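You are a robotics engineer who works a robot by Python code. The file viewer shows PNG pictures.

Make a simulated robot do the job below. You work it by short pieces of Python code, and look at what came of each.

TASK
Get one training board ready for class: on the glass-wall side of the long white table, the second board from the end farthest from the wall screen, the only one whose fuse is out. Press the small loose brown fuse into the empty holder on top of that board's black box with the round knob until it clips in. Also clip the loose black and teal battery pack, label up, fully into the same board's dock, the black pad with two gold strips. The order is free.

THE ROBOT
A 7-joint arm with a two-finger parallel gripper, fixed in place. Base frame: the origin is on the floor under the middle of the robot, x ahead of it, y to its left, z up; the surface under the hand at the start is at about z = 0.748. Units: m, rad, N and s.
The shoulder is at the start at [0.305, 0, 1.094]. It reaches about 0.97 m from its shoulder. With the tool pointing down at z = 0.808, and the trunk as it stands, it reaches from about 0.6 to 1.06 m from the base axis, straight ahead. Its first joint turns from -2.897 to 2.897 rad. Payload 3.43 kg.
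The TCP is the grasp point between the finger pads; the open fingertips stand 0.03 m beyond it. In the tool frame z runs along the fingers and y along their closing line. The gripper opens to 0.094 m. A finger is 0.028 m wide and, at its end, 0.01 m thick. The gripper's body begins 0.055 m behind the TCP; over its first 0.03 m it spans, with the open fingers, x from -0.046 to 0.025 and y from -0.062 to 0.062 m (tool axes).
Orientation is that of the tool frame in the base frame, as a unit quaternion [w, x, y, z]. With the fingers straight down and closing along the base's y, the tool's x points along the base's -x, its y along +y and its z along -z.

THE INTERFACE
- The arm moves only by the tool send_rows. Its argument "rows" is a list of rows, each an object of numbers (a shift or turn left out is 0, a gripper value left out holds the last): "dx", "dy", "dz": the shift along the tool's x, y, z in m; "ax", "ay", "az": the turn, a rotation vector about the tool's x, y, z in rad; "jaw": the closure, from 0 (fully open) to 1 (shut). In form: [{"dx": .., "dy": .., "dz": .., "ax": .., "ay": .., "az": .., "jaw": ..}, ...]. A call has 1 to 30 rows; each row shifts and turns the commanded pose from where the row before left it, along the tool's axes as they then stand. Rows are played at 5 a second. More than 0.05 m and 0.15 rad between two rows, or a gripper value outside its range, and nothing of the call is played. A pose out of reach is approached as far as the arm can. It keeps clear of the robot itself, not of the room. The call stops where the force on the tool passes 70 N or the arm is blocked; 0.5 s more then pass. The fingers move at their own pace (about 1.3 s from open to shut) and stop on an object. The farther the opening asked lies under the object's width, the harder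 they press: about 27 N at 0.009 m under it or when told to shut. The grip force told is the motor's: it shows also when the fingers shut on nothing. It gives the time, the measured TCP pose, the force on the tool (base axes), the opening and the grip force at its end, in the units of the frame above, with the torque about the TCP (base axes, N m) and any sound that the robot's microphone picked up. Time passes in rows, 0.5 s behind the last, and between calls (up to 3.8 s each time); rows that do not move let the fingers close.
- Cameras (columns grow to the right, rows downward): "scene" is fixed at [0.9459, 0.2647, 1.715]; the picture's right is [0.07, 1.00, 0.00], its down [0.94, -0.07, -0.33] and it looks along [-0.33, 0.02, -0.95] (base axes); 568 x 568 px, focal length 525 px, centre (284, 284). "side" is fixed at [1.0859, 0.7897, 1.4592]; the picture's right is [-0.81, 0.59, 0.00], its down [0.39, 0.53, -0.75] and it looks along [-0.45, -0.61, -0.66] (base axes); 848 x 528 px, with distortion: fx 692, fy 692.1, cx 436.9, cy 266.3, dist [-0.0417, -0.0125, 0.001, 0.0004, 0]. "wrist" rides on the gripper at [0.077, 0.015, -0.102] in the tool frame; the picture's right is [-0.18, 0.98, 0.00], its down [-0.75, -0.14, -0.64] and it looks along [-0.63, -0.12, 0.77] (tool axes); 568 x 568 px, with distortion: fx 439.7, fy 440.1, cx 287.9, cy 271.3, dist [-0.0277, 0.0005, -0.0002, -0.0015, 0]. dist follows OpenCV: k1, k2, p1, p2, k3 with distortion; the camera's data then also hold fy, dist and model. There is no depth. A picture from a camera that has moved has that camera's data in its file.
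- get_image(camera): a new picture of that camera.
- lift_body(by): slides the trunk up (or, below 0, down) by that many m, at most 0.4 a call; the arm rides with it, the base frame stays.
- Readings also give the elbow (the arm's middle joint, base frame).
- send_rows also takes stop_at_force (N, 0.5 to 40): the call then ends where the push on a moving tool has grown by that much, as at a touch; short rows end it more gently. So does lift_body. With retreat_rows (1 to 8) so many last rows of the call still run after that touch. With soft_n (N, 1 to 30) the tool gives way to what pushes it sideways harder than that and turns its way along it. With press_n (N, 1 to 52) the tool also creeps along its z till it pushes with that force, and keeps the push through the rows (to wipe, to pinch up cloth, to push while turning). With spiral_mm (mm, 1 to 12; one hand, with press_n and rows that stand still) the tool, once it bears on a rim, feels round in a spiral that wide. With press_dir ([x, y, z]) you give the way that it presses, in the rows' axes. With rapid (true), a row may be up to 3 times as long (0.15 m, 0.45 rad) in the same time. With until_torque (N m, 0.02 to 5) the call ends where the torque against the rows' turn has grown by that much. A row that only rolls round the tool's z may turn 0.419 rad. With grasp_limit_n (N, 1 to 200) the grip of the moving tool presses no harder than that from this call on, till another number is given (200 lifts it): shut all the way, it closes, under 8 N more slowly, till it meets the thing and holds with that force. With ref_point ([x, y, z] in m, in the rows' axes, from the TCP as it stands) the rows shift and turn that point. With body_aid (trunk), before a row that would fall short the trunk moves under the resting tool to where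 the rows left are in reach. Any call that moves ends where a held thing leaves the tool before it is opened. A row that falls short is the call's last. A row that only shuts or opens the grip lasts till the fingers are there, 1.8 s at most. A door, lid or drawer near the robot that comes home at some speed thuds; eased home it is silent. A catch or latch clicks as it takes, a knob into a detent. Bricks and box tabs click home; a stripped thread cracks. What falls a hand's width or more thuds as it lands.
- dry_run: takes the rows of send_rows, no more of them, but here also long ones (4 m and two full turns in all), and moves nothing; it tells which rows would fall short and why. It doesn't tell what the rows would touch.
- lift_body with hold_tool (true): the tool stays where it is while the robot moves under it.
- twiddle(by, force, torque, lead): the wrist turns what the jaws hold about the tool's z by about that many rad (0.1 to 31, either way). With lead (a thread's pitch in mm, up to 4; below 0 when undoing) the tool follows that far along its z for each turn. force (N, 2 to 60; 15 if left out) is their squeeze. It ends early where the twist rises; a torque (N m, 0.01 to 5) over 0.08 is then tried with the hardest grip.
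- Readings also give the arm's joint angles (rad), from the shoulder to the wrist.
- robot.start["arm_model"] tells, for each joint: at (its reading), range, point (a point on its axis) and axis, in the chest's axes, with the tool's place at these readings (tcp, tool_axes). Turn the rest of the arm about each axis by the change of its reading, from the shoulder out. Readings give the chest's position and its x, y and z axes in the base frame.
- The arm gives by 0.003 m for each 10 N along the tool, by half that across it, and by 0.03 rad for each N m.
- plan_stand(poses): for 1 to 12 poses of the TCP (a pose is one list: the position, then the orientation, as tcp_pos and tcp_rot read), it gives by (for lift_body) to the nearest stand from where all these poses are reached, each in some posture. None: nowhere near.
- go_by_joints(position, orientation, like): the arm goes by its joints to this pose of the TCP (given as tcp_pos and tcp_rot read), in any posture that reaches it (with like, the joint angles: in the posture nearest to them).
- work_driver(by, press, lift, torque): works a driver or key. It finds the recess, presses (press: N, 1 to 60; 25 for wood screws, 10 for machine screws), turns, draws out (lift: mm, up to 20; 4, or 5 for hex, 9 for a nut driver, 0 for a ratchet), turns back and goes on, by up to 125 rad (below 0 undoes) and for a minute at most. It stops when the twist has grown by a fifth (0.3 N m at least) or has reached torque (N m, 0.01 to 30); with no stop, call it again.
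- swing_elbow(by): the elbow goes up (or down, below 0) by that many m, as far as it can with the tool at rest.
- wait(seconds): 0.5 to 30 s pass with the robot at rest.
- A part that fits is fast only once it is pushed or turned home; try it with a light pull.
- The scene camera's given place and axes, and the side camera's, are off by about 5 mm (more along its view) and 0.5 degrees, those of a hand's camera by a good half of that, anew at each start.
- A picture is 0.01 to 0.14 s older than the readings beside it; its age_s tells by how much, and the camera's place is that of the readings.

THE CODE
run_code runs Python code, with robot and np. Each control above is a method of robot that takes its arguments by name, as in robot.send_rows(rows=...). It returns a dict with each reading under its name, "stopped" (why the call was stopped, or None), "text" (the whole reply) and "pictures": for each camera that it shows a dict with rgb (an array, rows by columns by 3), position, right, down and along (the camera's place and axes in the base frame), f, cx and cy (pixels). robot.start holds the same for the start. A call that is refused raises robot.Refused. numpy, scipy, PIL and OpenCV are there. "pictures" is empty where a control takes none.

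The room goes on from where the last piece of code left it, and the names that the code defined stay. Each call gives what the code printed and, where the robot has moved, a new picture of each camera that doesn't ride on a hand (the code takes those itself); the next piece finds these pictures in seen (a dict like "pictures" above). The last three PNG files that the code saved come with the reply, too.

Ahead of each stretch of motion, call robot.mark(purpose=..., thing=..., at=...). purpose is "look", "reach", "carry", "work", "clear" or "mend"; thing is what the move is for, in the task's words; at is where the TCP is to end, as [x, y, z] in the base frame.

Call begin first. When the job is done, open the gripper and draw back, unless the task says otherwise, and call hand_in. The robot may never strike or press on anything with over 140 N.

Request:
begin()

```text
The code runs in /workdir/runs/start0.
time: 0.0
tcp_pos: [0.5946, 0.3618, 1.0185]
tcp_rot: [-0.001, -0.001, 1.0, 0.0]
contact_force: [0.6, -0.8, -0.4]
moment: [0.03, -0.01, -0.01]
grip_width: 0.094
gripper_force: 0.0
joint angles: [0.047, 1.787, -1.386, 1.99, 1.845, -1.648, 1.974]
elbow: [0.6992, 0.0177, 1.1861]
trunk travel left (down, up): [-0.209, 0.281]
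chest position: [0.3077, -0.0001, 1.0921]
chest axes: [[1.0, -0.0004, -0.0016], [0.0004, 1.0, -0.0006], [0.0016, 0.0006, 1.0]]
at 0 s; pictures: scene, side
```

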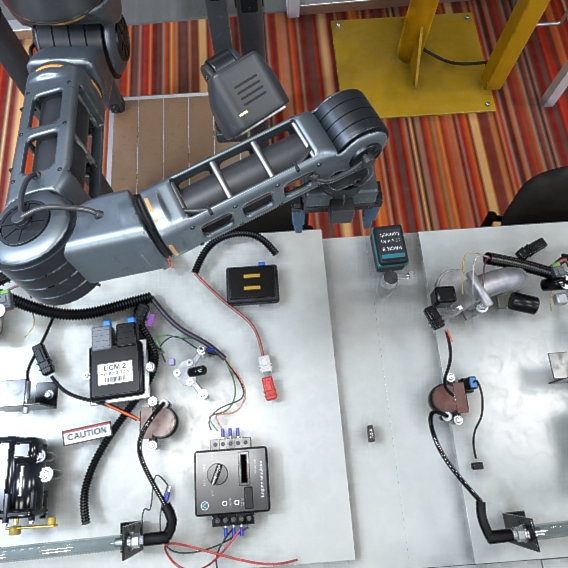

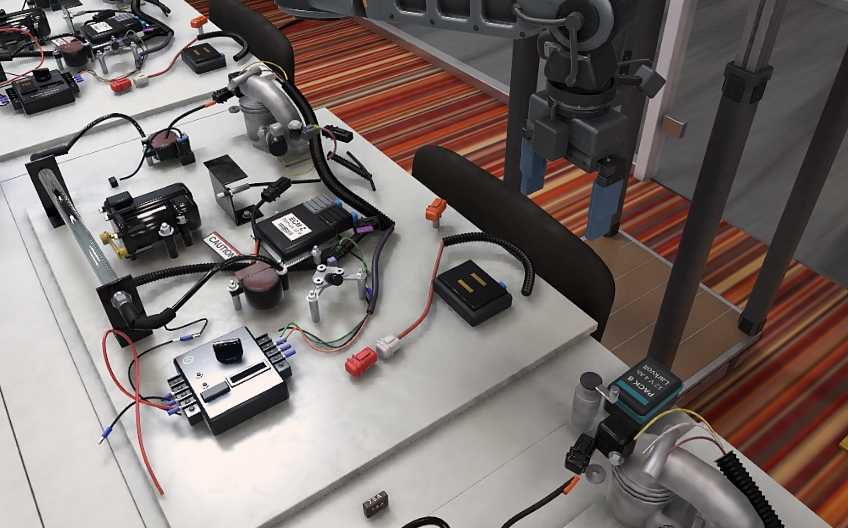

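```python
import cv2, json
from PIL import Image
print(robot.start.keys())
print(robot.start['arm_model'])
P={c:robot.get_image(camera=c)['pictures'][c] for c in ['scene','side','wrist']}
for c,p in P.items():
    print(c,{k:v for k,v in p.items() if k!='rgb'})
def crop(p,x0,y0,x1,y1,s,name):
    im=p['rgb'] if isinstance(p,dict) else p
    c=cv2.resize(np.ascontiguousarray(im[y0:y1,x0:x1]),None,fx=s,fy=s,interpolation=cv2.INTER_CUBIC)
    Image.fromarray(c).save(name); return c
Image.fromarray(P['wrist']['rgb']).save('w.png')
crop(P['scene'],170,200,450,568,3,'a.png');crop(P['side'],150,230,700,528,2,'b.png')
```

```text
dict_keys(['stopped', 'text', 'time', 'tcp_pos', 'tcp_rot', 'contact_force', 'moment', 'grip_width', 'gripper_force', 'joint angles', 'elbow', 'trunk travel left (down, up)', 'chest position', 'chest axes', 'pictures', 'arm_model'])
{'at': [0.0473, 1.78722, -1.38527, 1.98985, 1.84394, -1.64829, 1.97397], 'range': [[-2.86234, 2.86234], [-1.46608, 2.16421], [-2.56563, 2.56563], [0.03491, 2.56563], [-2.86234, 2.86234], [-2.00713, 2.00713], [-3.00197, 3.00197]], 'point': [[-0.0019, -0.0007, 0.1013], [-0.0017, -0.0007, 0.0013], [0.1161, -0.0063, 0.0275], [0.3914, 0.0191, 0.0955], [0.3816, 0.1379, 0.1149], [0.2866, 0.3607, 0.1337], [0.2868, 0.3607, 0.0637]], 'axis': [[0.0016, 0.0006, -1.0], [-0.0472, -0.9989, -0.0007], [0.9752, -0.0463, 0.2162], [-0.221, -0.175, 0.9594], [-0.3909, 0.9172, 0.0772], [0.92, 0.3919, 0.0022], [0.0021, 0.0007, -1.0]], 'slides': [False, False, False, False, False, False, False], 'tcp': [0.2871, 0.3608, -0.0713], 'tool_axes': [[-1.0, 0.0004, -0.0021], [0.0004, 1.0, 0.0007], [0.0021, 0.0007, -1.0]]}
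scene {'position': array([0.9459, 0.2647, 1.715 ]), 'right': array([0.0717, 0.9974, 0.    ]), 'down': array([ 0.9426, -0.0678, -0.3269]), 'along': array([-0.326 ,  0.0235, -0.9451]), 'f': 525.3, 'cx': 284.0, 'cy': 284.0, 'age_s': 0.113}
side {'position': array([1.0859, 0.7897, 1.4592]), 'right': array([-0.8061,  0.5918,  0.    ]), 'down': array([ 0.39  ,  0.5313, -0.7521]), 'along': array([-0.4451, -0.6062, -0.6591]), 'f': 692.0, 'cx': 436.9, 'cy': 266.3, 'fy': 692.1, 'dist': array([-0.0417, -0.0125,  0.001 ,  0.0004,  0.    ]), 'model': 'radial', 'age_s': 0.089}
wrist {'position': array([0.5187, 0.3761, 1.1217]), 'right': array([ 1.852e-01,  9.827e-01, -4.000e-04]), 'down': array([ 0.7532, -0.1417,  0.6423]), 'along': array([ 0.6312, -0.1193, -0.7665]), 'f': 439.7, 'cx': 287.9, 'cy': 271.3, 'fy': 440.1, 'dist': array([-0.0277,  0.0005, -0.0002, -0.0015,  0.    ]), 'model': 'radial', 'age_s': 0.034}
at 0 s; pictures: w.png, a.png, b.png
```

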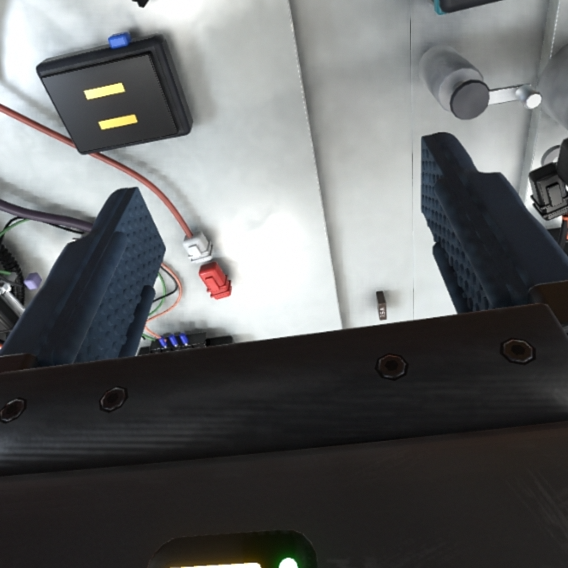

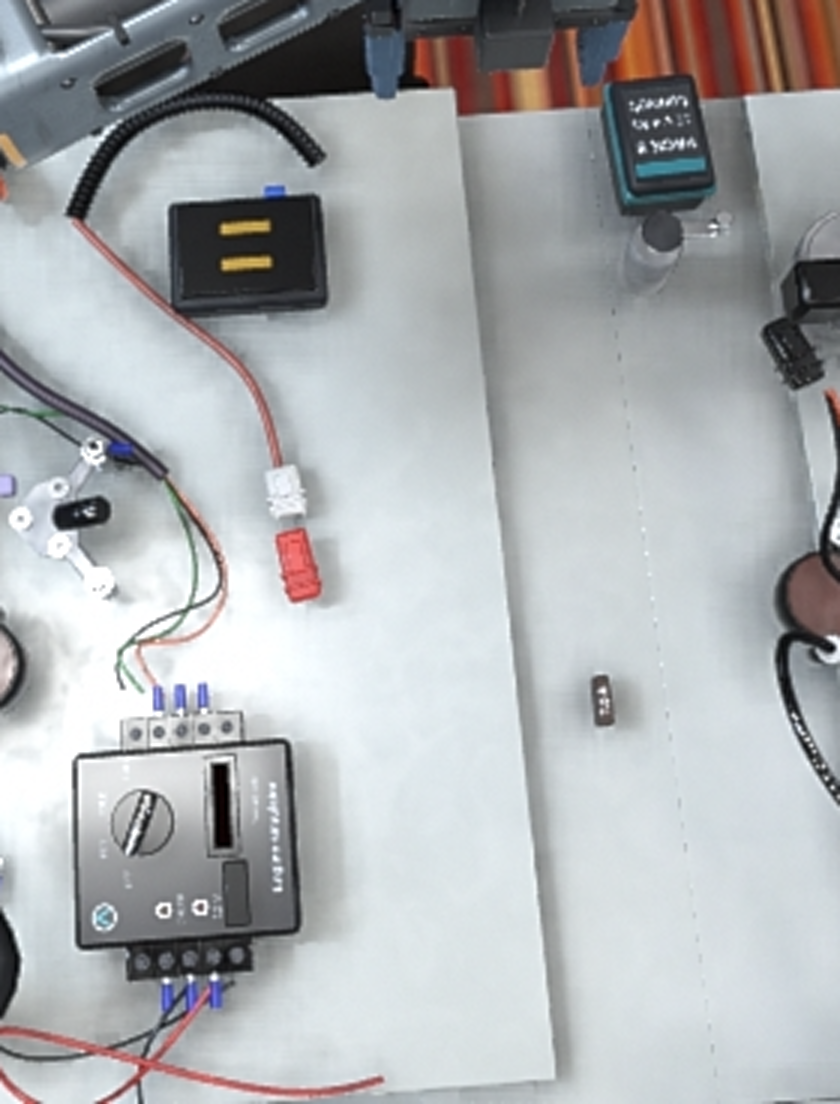

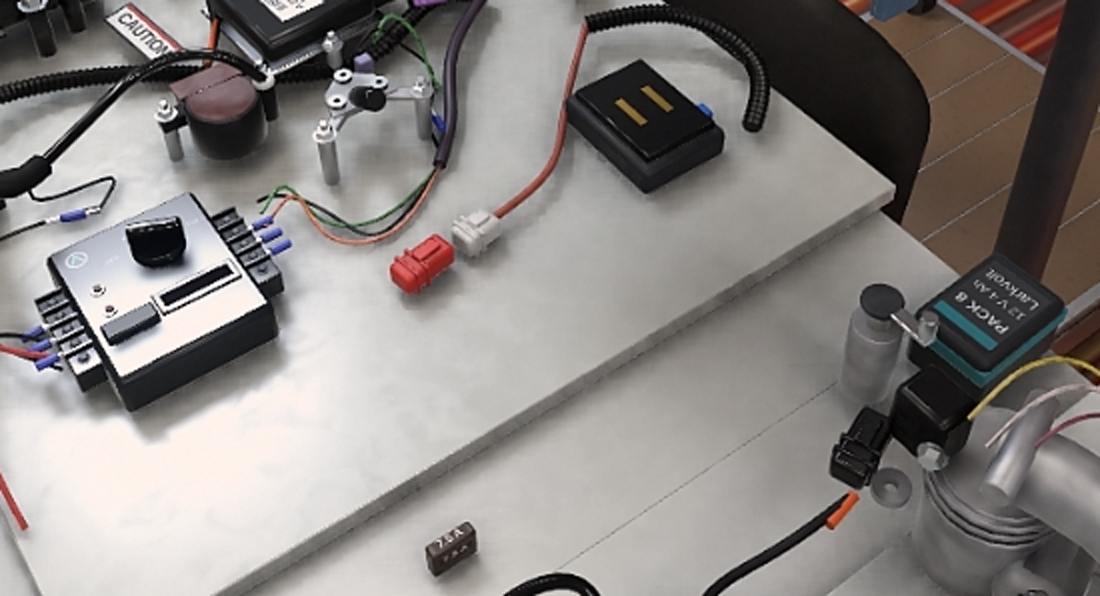

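```python
from scipy.spatial.transform import Rotation as Rot
def KD(p):
    K=np.array([[p['f'],0,p['cx']],[0,p.get('fy',p['f']),p['cy']],[0,0,1.]])
    return K,np.array(p.get('dist',np.zeros(5)),float)
def CR(p):
    R=np.array([p['right'],p['down'],p['along']]).T
    u,s,v=np.linalg.svd(R);return u@v
def ray(p,uv):
    K,D=KD(p);n=cv2.undistortPoints(np.array([[uv]],float),K,D)[0,0]
    d=CR(p)@np.array([n[0],n[1],1]);return np.array(p['position']),d/np.linalg.norm(d)
def onz(p,uv,z):
    o,d=ray(p,uv);return o+d*(z-o[2])/d[2]
def proj(p,X):
    K,D=KD(p);X=np.atleast_2d(np.array(X,float));c=(X-p['position'])@CR(p)
    return cv2.projectPoints(c,np.zeros(3),np.zeros(3),K,D)[0][:,0]
def tri(*obs):
    A=np.zeros((3,3));b=np.zeros(3);rs=[]
    for p,uv in obs:
        o,d=ray(p,uv);M=np.eye(3)-np.outer(d,d);A+=M;b+=M@o;rs.append((o,M))
    X=np.linalg.solve(A,b);return X.round(4),[round(float(np.linalg.norm(M@(X-o))),4) for o,M in rs]
def gcrop(p,x0,y0,x1,y1,s,name=None,gam=1.0,step=10):
    im=p['rgb'] if isinstance(p,dict) else p
    c=cv2.resize(np.ascontiguousarray(im[y0:y1,x0:x1]),None,fx=s,fy=s,interpolation=cv2.INTER_CUBIC)
    c=(255*(c/255.)**gam).astype(np.uint8)
    for x in range((x0+step-1)//step*step,x1,step):
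        X=int((x-x0+.5)*s);cv2.line(c,(X,0),(X,8),(255,0,0),1);cv2.putText(c,str(x),(X-12,20),0,.4,(255,0,255),1)
    for y in range((y0+step-1)//step*step,y1,step):
        Y=int((y-y0+.5)*s);cv2.line(c,(0,Y),(8,Y),(255,0,0),1);cv2.putText(c,str(y),(10,Y+4),0,.4,(255,0,255),1)
    if name: Image.fromarray(c).save(name)
    return c
gcrop(P['side'],420,240,530,340,9,'a.png',.6)
gcrop(P['wrist'],20,15,210,170,6,'b.png',.6)
gcrop(P['side'],560,340,700,480,7,'c.png',.6)
```

```text
at 0 s; pictures: a.png, b.png, c.png
```

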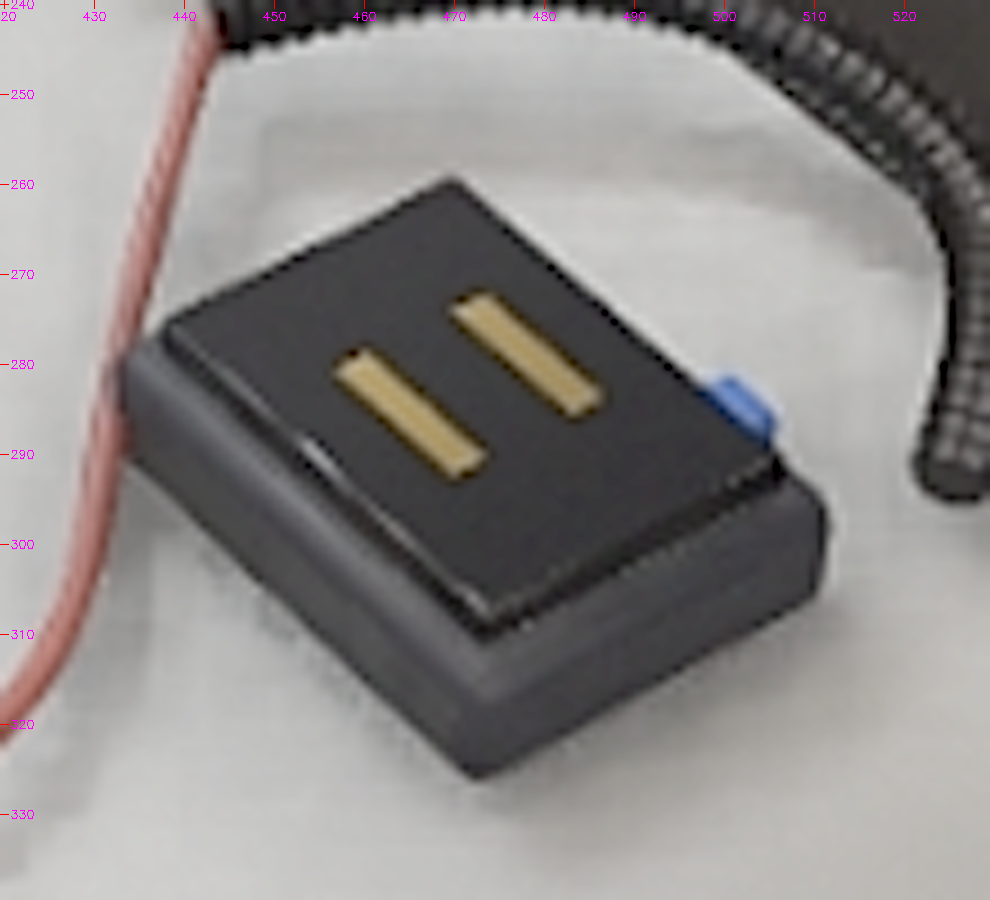

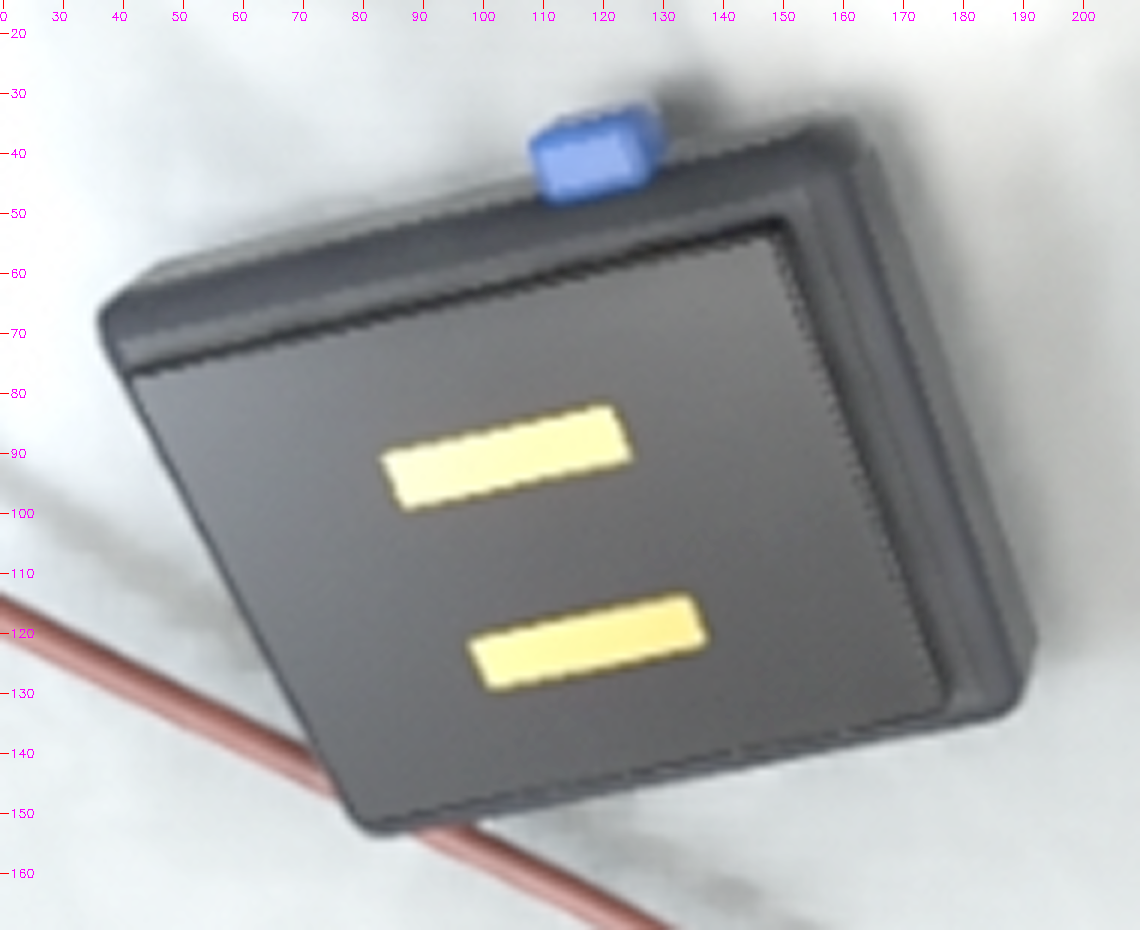

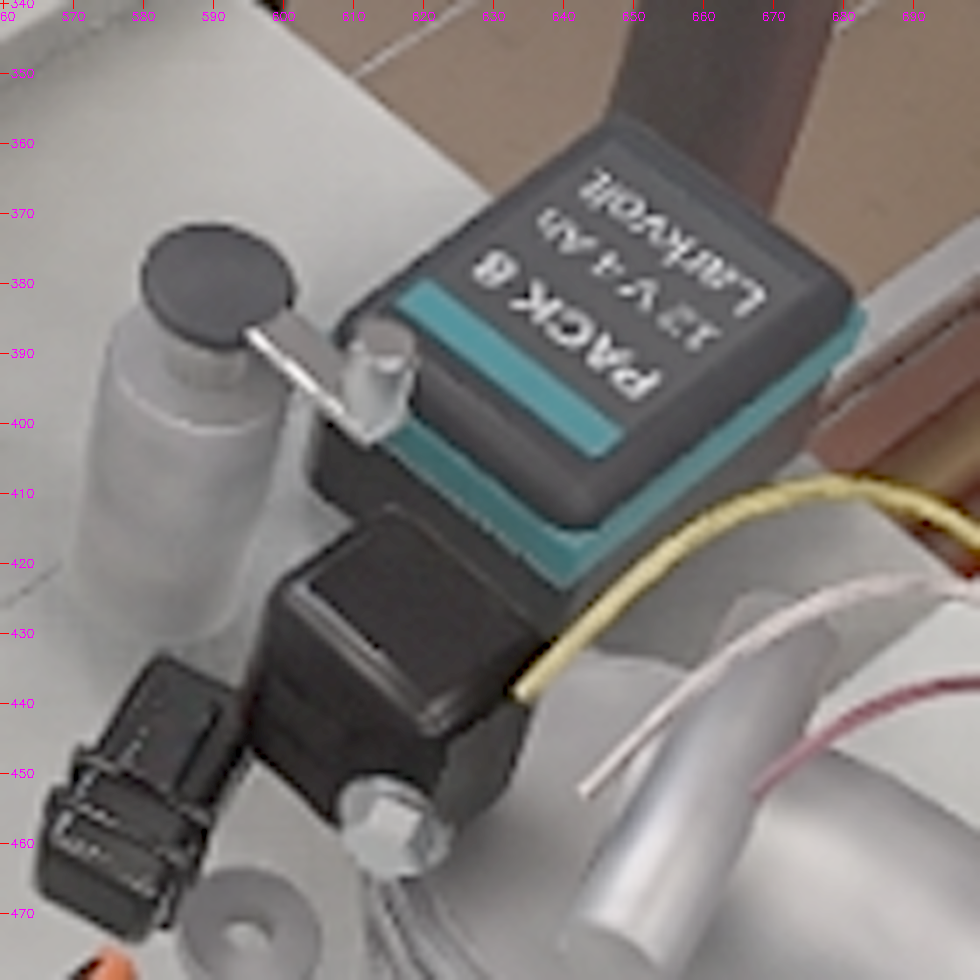

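```python
gcrop(P['scene'],215,250,295,320,12,'a.png',.6)
gcrop(P['scene'],355,215,435,305,11,'b.png',.6)
gcrop(P['scene'],180,425,285,540,9,'c.png',.8)
```

```text
at 0 s; pictures: a.png, b.png, c.png
```

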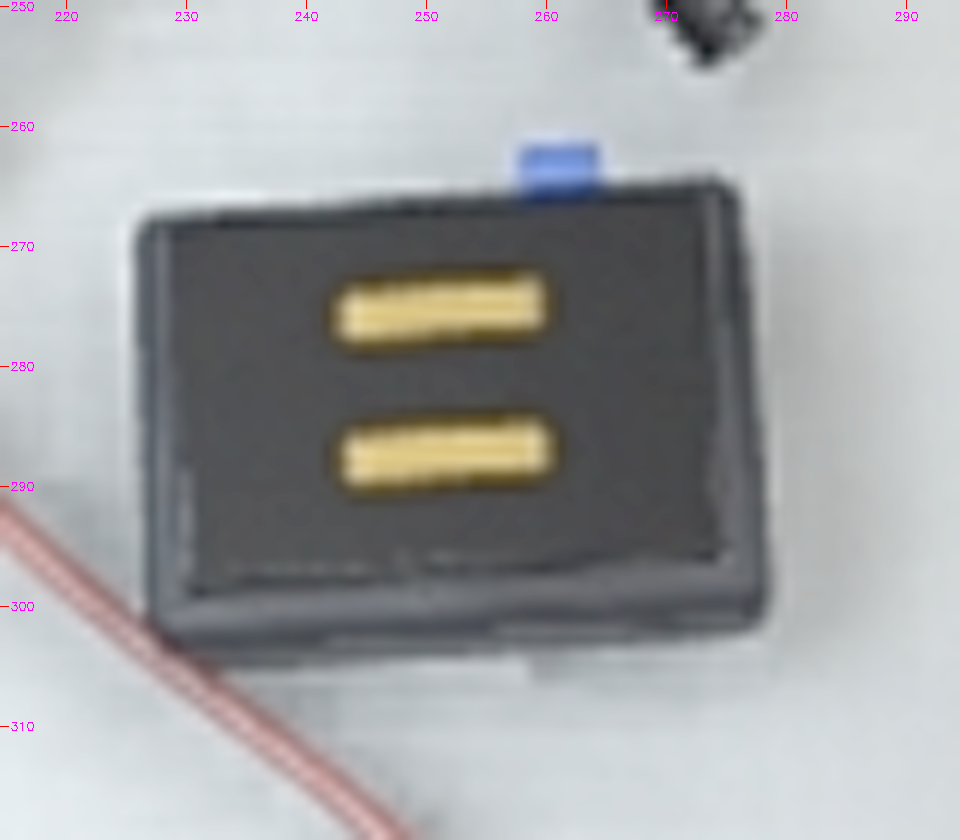

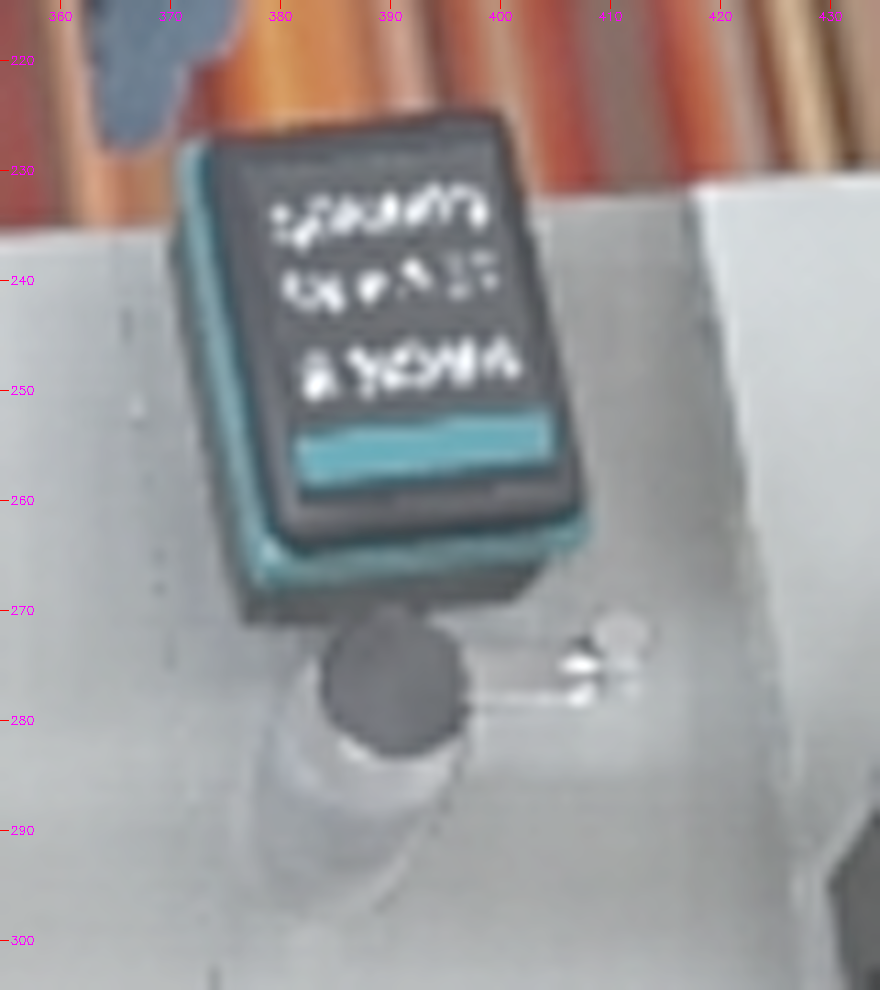

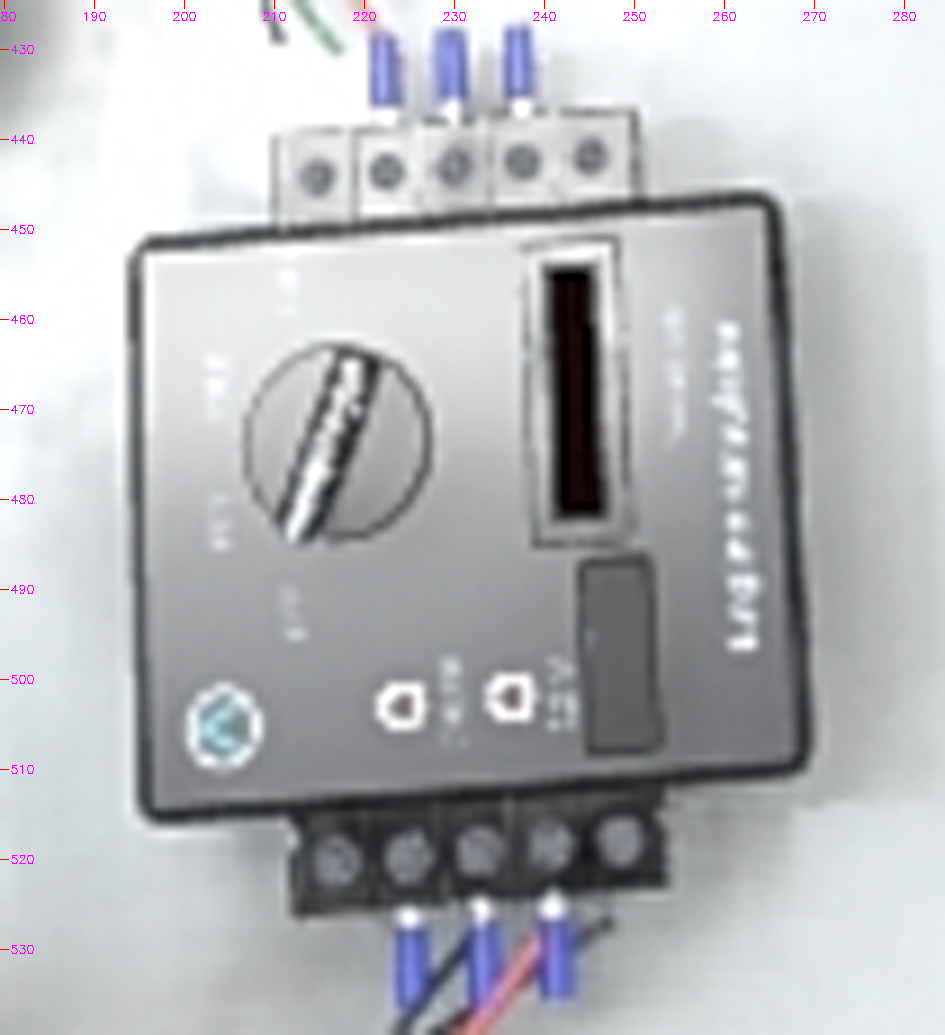

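```python
a=gcrop(P['scene'],351,414,391,454,12,None,.7)
b=gcrop(P['side'],356,484,396,524,12,None,.7)
c=gcrop(P['wrist'],362,284,402,324,12,None,.7)
Image.fromarray(np.hstack([a,b,c])).save('a.png')
gcrop(P['side'],160,315,305,445,7,'b.png',.8)
gcrop(P['wrist'],400,0,568,140,6,'c.png',.8)
```

```text
at 0 s; pictures: a.png, b.png, c.png
```

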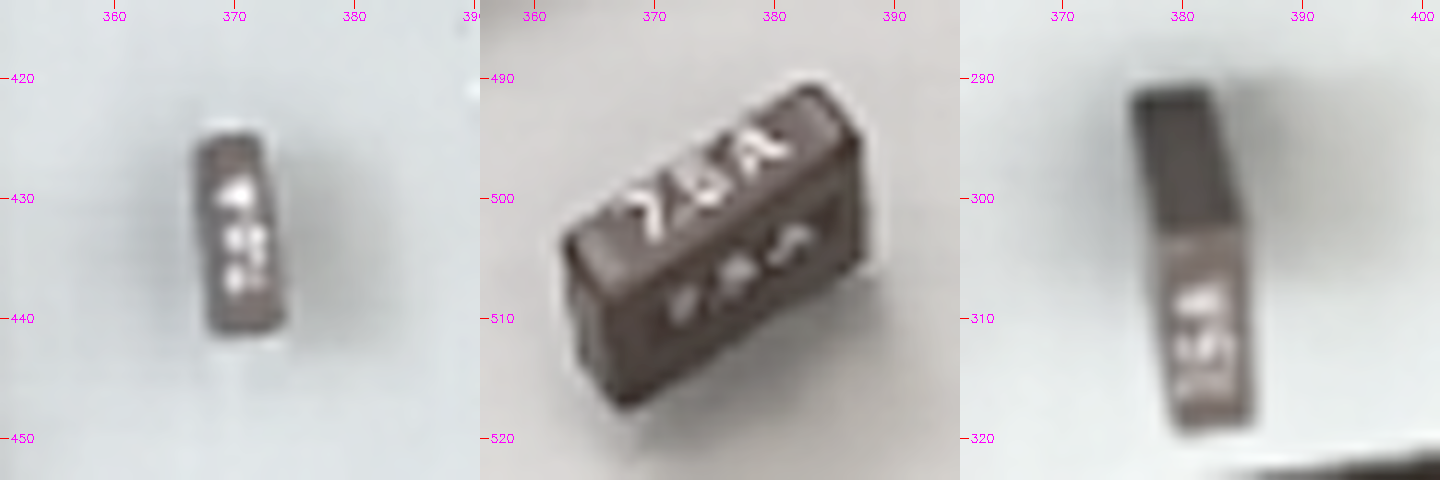

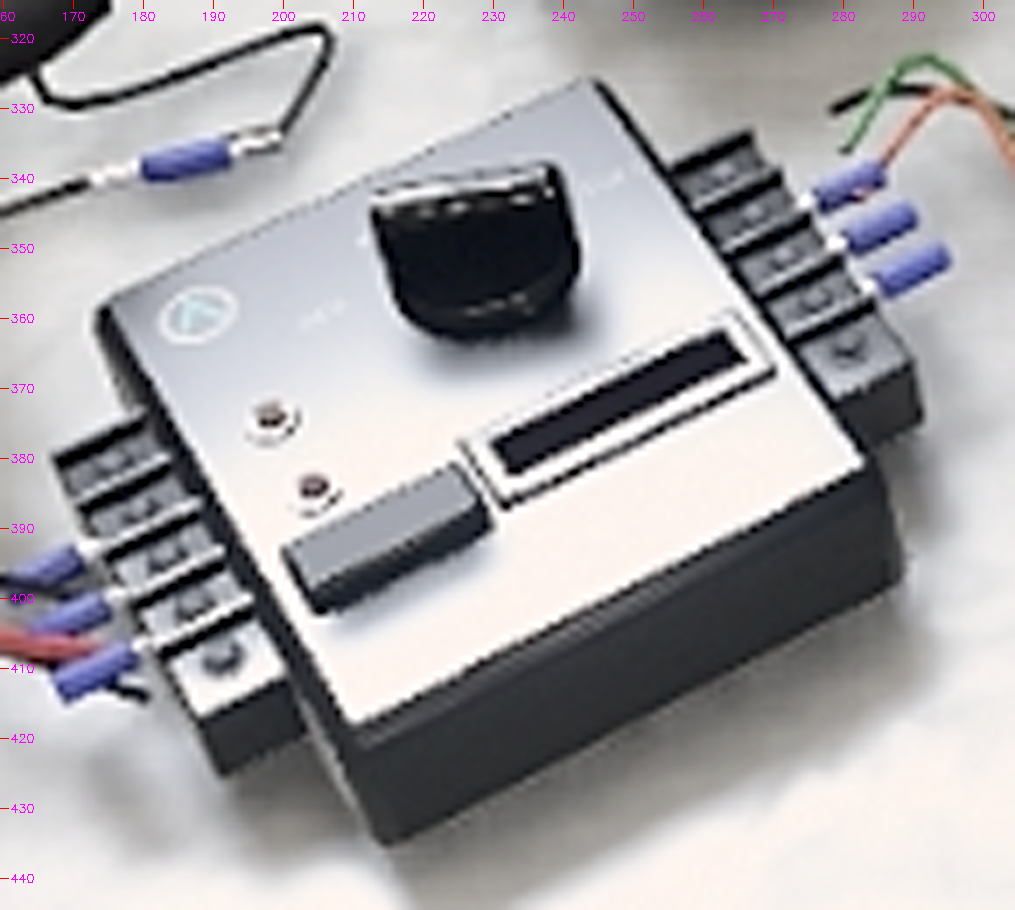

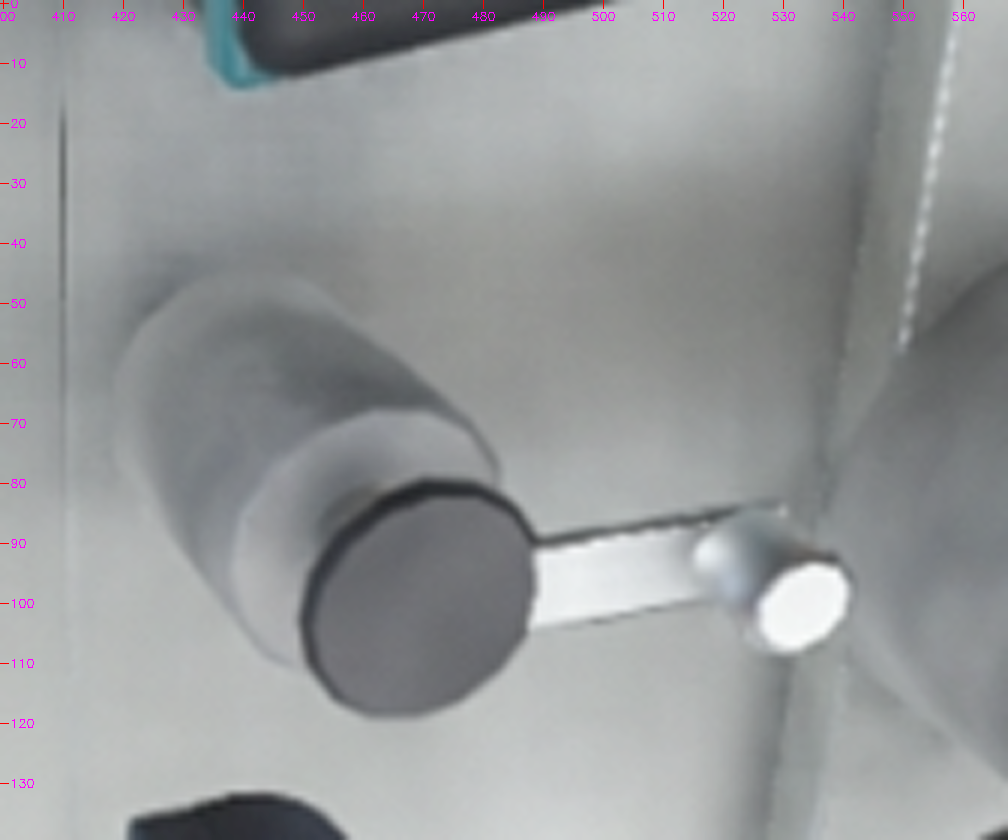

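```python
ims=[robot.get_image(camera='side')['pictures']['side']['rgb'].astype(float) for i in range(8)]
sideavg=np.mean(ims,0).astype(np.uint8)
gcrop(sideavg,0,55,95,125,12,'a.png',.55)
gcrop(sideavg,170,30,240,85,12,'b.png',.55)
S,D,W=P['scene'],P['side'],P['wrist']
print('gold1',tri((S,(251.3,275.1)),(D,(478.3,278.9)),(W,(104,90.6))))
print('gold2',tri((S,(251.7,287.2)),(D,(465.1,285.5)),(W,(117.6,121.5))))
print('gold1 SD',tri((S,(251.3,275.1)),(D,(478.3,278.9))))
print('fuse top',tri((S,(370.6,433.3)),(D,(374.6,498.8)),(W,(382.2,311))))
print('fuse top SD',tri((S,(370.6,433.3)),(D,(374.6,498.8))))
print('block top',tri((S,(248.4,497.3)),(D,(214,389.6))))
print('window',tri((S,(243.5,468)),(D,(247.7,372))))
print('teal strip',tri((S,(393,455.3-200)),(D,(632.5,392.2))))
print('post',tri((S,(390.5,276.5)),(D,(590.6,380)),(W,(469.7,100))))
print('logo',tri((S,(204.4,505.3)),(D,(187.7,359.4))))
```

```text
gold1 (array([0.5991, 0.2251, 0.7839]), [0.004, 0.0018, 0.0043])
gold2 (array([0.6232, 0.2247, 0.7836]), [0.004, 0.0019, 0.004])
gold1 SD (array([0.6017, 0.2284, 0.7865]), [0.0018, 0.0018])
fuse top (array([0.9017, 0.419 , 0.7552]), [0.0022, 0.0013, 0.0019])
fuse top SD (array([0.9022, 0.4205, 0.7583]), [0.0011, 0.0011])
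block top (array([0.9904, 0.2036, 0.7972]), [0.0004, 0.0004])
window (array([0.9447, 0.1975, 0.792 ]), [0.0, 0.0])
teal strip (array([0.58  , 0.5007, 0.7864]), [0.0029, 0.0029])
post (array([0.6374, 0.4777, 0.8287]), [0.0022, 0.0025, 0.0017])
logo (array([0.9976, 0.1312, 0.7901]), [0.0003, 0.0003])
at 0 s; pictures: a.png, b.png
```

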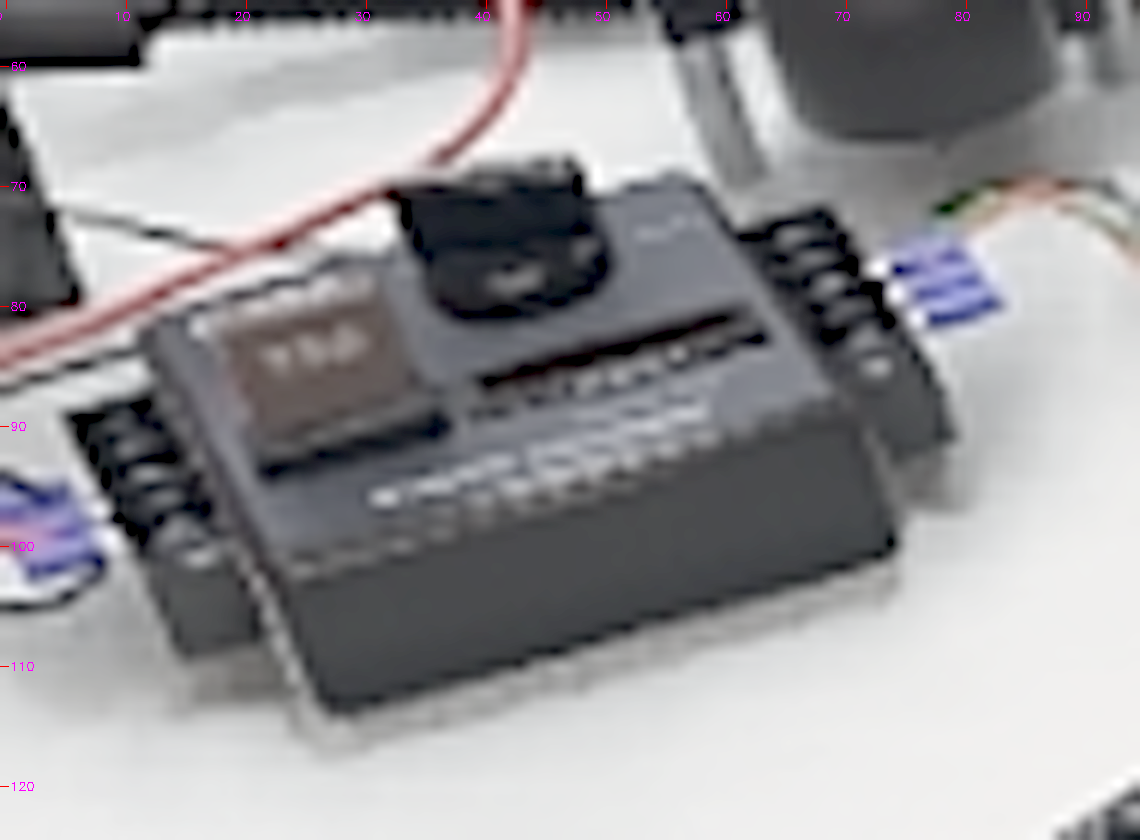

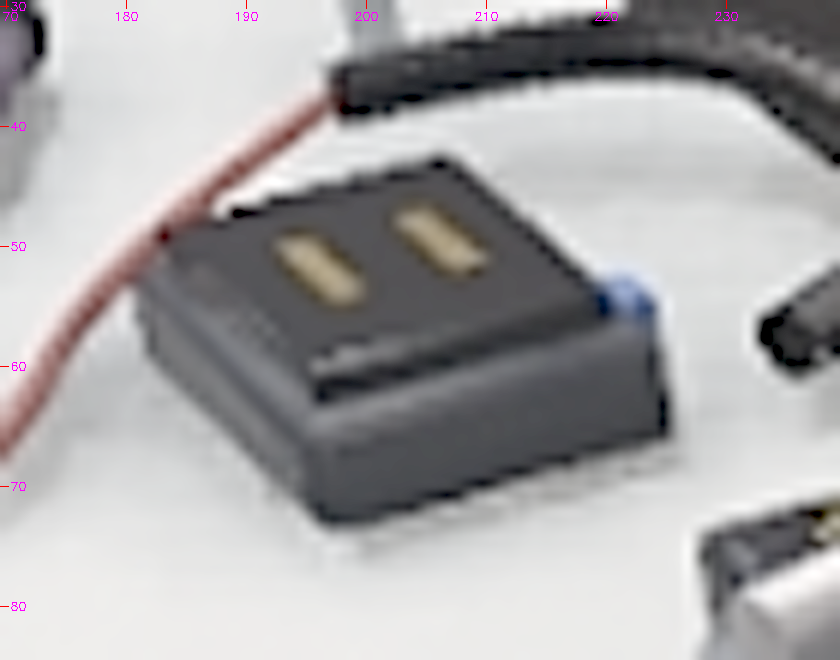

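```python
def Rq(q): return Rot.from_quat([q[1],q[2],q[3],q[0]]).as_matrix()
def qR(R):
    q=Rot.from_matrix(R).as_quat();return [q[3],q[0],q[1],q[2]]
R0=np.diag([-1.,1,-1])
def Ryaw(deg): return Rot.from_euler('z',deg,degrees=True).as_matrix()@R0
def avgpic(cam,n=6):
    ps=[robot.get_image(camera=cam) for i in range(n)]
    p=dict(ps[0]['pictures'][cam]);p['rgb']=np.mean([q['pictures'][cam]['rgb'].astype(float) for q in ps],0).round().astype(np.uint8)
    return p
print({k:v for k,v in robot.get_image(camera='wrist').items() if k!='pictures'})
st=robot.start;t0=np.array(st['tcp_pos']);Rt0=Rq(st['tcp_rot'])
pts=np.array([[0,.047,.03],[0,-.047,.03],[0,.057,.03],[0,-.057,.03]])
for c in P: print(c,proj(P[c],t0+pts@Rt0.T).round(1).tolist())
a=gcrop(W,70,165,190,285,6,None,.5);b=gcrop(W,400,110,520,230,6,None,.5)
Image.fromarray(np.hstack([a,b])).save('a.png')
gcrop(D,505,120,645,250,7,'b.png',.6)
gcrop(S,280,175,400,245,9,'c.png',.6)
for poses in ([[.902,.419,.765]+qR(Ryaw(0)),[.990,.204,.82]+qR(Ryaw(0))],[[.555,.498,.78]+qR(Ryaw(0))],[[.611,.225,.83]+qR(Ryaw(90))],[[.611,.225,.83]+qR(Ryaw(-90))]):
    print(robot.plan_stand(poses=poses)['text'])
```

```text
{'stopped': None, 'text': 'taken', 'taken': ''}
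scene [[361.4, 216.4], [300.2, 220.5], [367.9, 215.9], [293.7, 220.9]]
side [[592.1, 229.9], [534.2, 190.2], [598.7, 234.5], [528.5, 186.3]]
wrist [[426.3, 171.9], [159.2, 216.4], [456.8, 166.9], [133.1, 220.8]]
by: None
by: 0.0
by: 0.0
by: 0.0
at 0 s; pictures: scene, side, a.png, b.png, c.png
```

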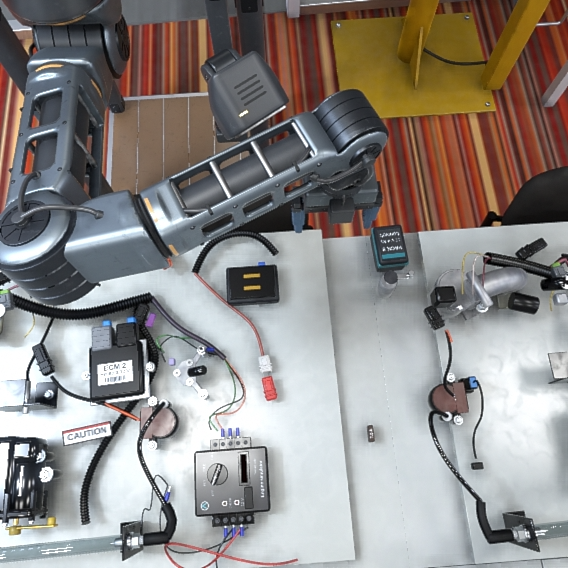

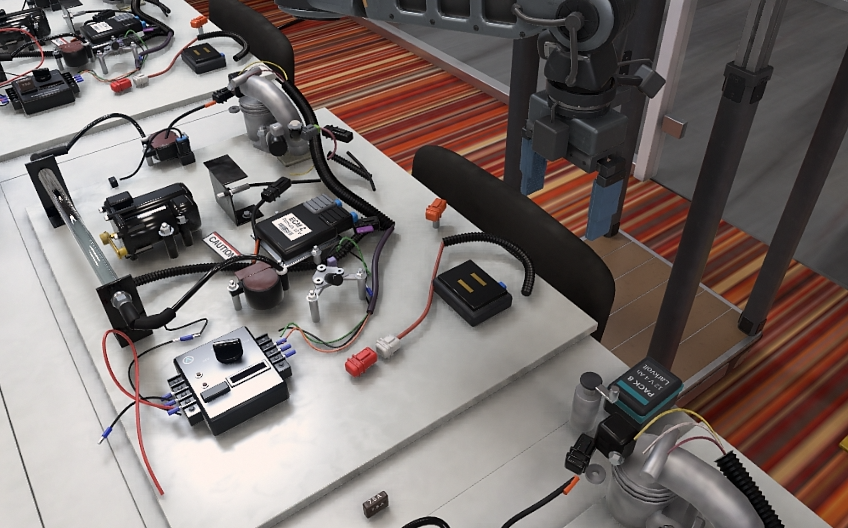

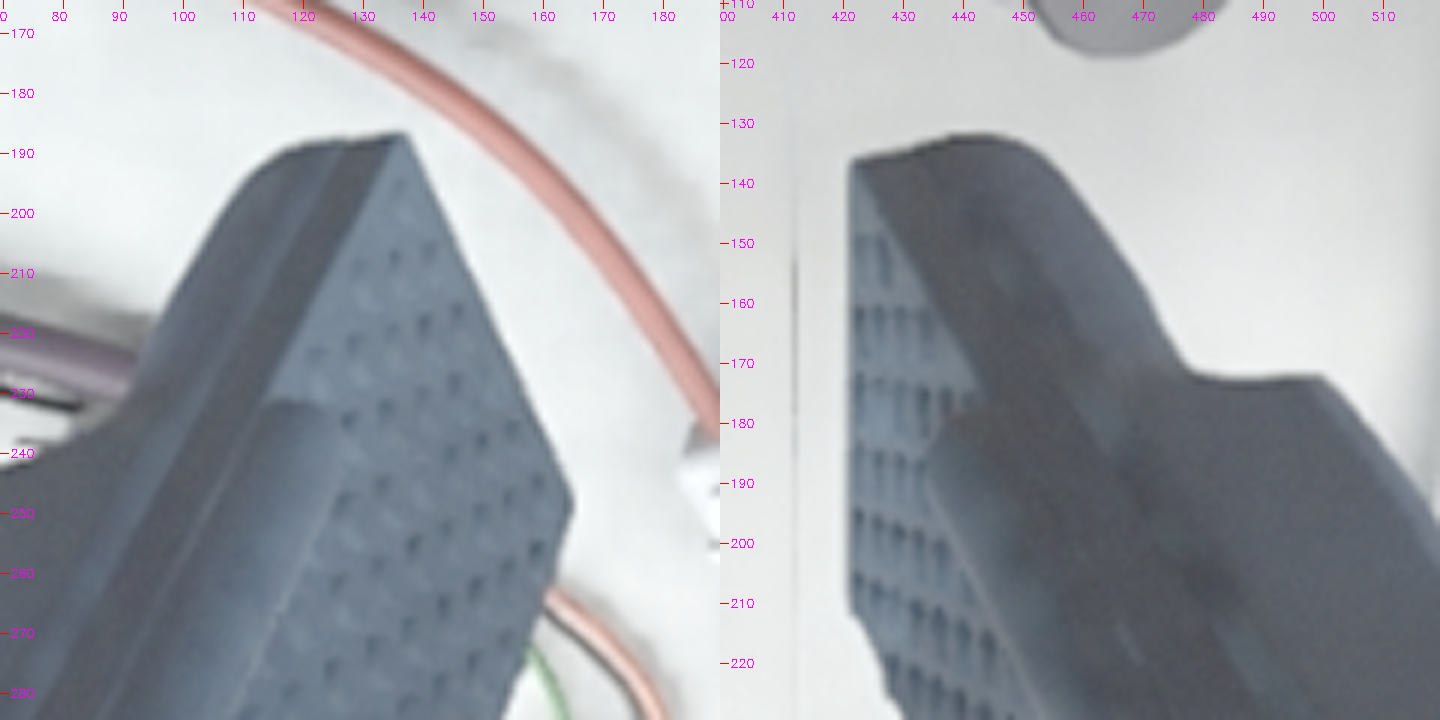

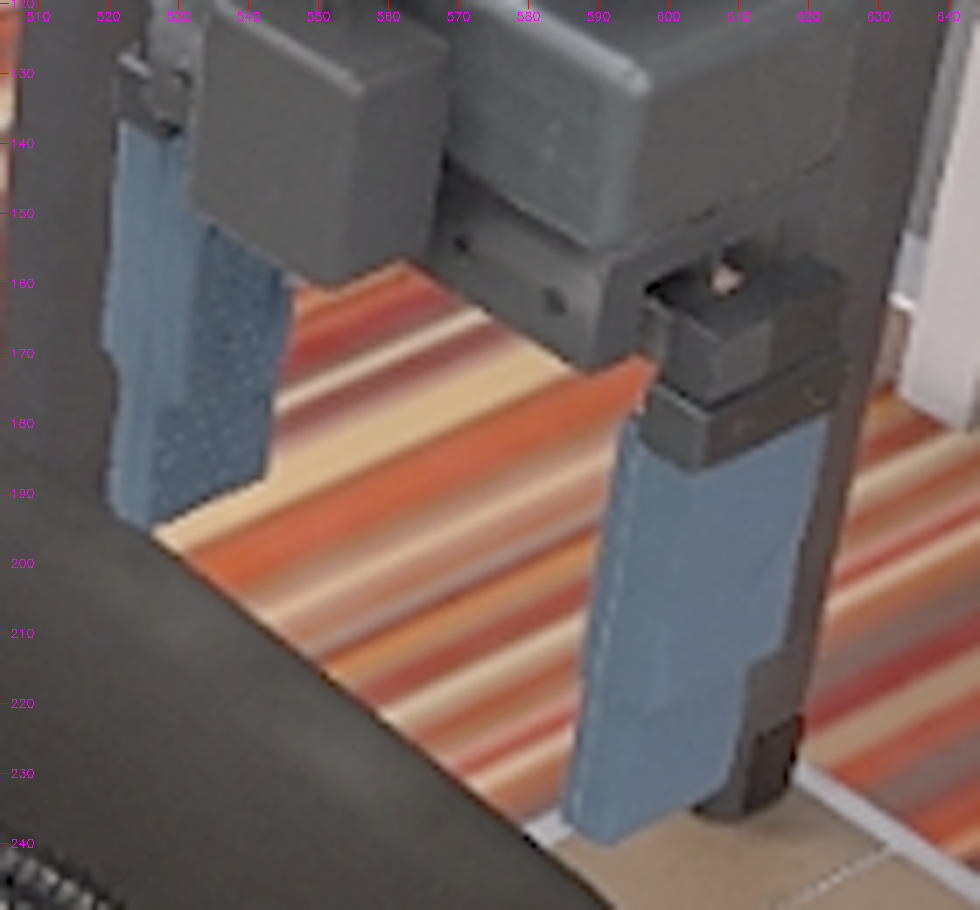

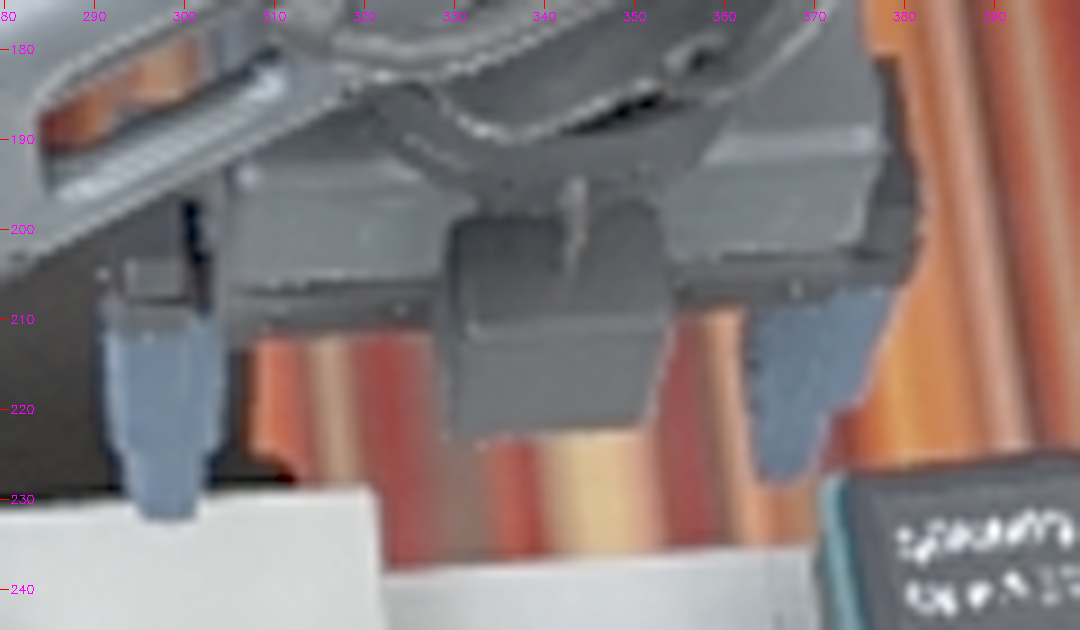

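```python
def Rlean(yaw,pitch): return Rot.from_euler('z',yaw,degrees=True).as_matrix()@Rot.from_euler('y',-pitch,degrees=True).as_matrix()@R0
print(Rlean(0,10)[:,2])
for pitch in (0,5,10,15,20):
    print(pitch,[robot.plan_stand(poses=[p+qR(Rlean(0,pitch))])['text'] for p in ([.902,.419,.765],[.990,.204,.82],[.990,.204,.88])])
AM=robot.start['arm_model']
def fk(q,chest=np.array([0.3077,-0.0001,1.0921]),allp=False):
    T=np.eye(4);ps=[]
    for i in range(7):
        ax=np.array(AM['axis'][i]);ax/=np.linalg.norm(ax);p=np.array(AM['point'][i])
        ps.append(T[:3,:3]@p+T[:3,3]+chest)
        R=Rot.from_rotvec(ax*(q[i]-AM['at'][i])).as_matrix();M=np.eye(4);M[:3,:3]=R;M[:3,3]=p-R@p;T=T@M
    t=T[:3,:3]@np.array(AM['tcp'])+T[:3,3]+chest;R=T[:3,:3]@np.array(AM['tool_axes']).T
    return (t,R,ps) if allp else (t,R)
def row(pa,Ra,pb,Rb,jaw=None):
    d=Ra.T@(np.array(pb)-np.array(pa));a=Rot.from_matrix(Ra.T@Rb).as_rotvec()
    r=dict(dx=d[0],dy=d[1],dz=d[2],ax=a[0],ay=a[1],az=a[2]);r={k:float(v) for k,v in r.items()}
    if jaw is not None:r['jaw']=float(jaw)
    return r
def rows_of(poses,p,R):
    out=[]
    for w in poses:
        out.append(row(p,R,w[0],w[1],w[2] if len(w)>2 else None));p,R=np.array(w[0]),w[1]
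    return out
for yw in (90,-90):
    path=[([.555,.498,.88],R0),([.555,.498,.78],R0),([.555,.498,.9],R0),([.611,.225,.9],Ryaw(yw)),([.611,.225,.83],Ryaw(yw)),([.611,.225,.92],Ryaw(yw)),([.902,.419,.85],R0),([.902,.419,.765],R0),([.902,.419,.87],R0),([.99,.204,.87],R0),([.99,.204,.82],R0)]
    print(yw,robot.dry_run(rows=rows_of(path,t0,Rt0))['text'])
```

```text
[ 0.17364818  0.         -0.98480775]
0 ['by: None', 'by: 0.0', 'by: 0.0']
5 ['by: -0.1', 'by: 0.0', 'by: 0.0']
10 ['by: -0.1', 'by: 0.0', 'by: 0.0']
15 ['by: -0.1', 'by: 0.0', 'by: 0.0']
20 ['by: -0.1', 'by: 0.0', 'by: 0.0']
90 every row is in reach
-90 would fall short: row 4, 5, 6, 7 (row 4: the arm would meet the robot's body; short by 0.088 m and 0.506 rad; another posture of the arm reaches the last pose; with body_aid the robot looks for a place from which the rows are in reach)
at 0 s; pictures: scene, side
```

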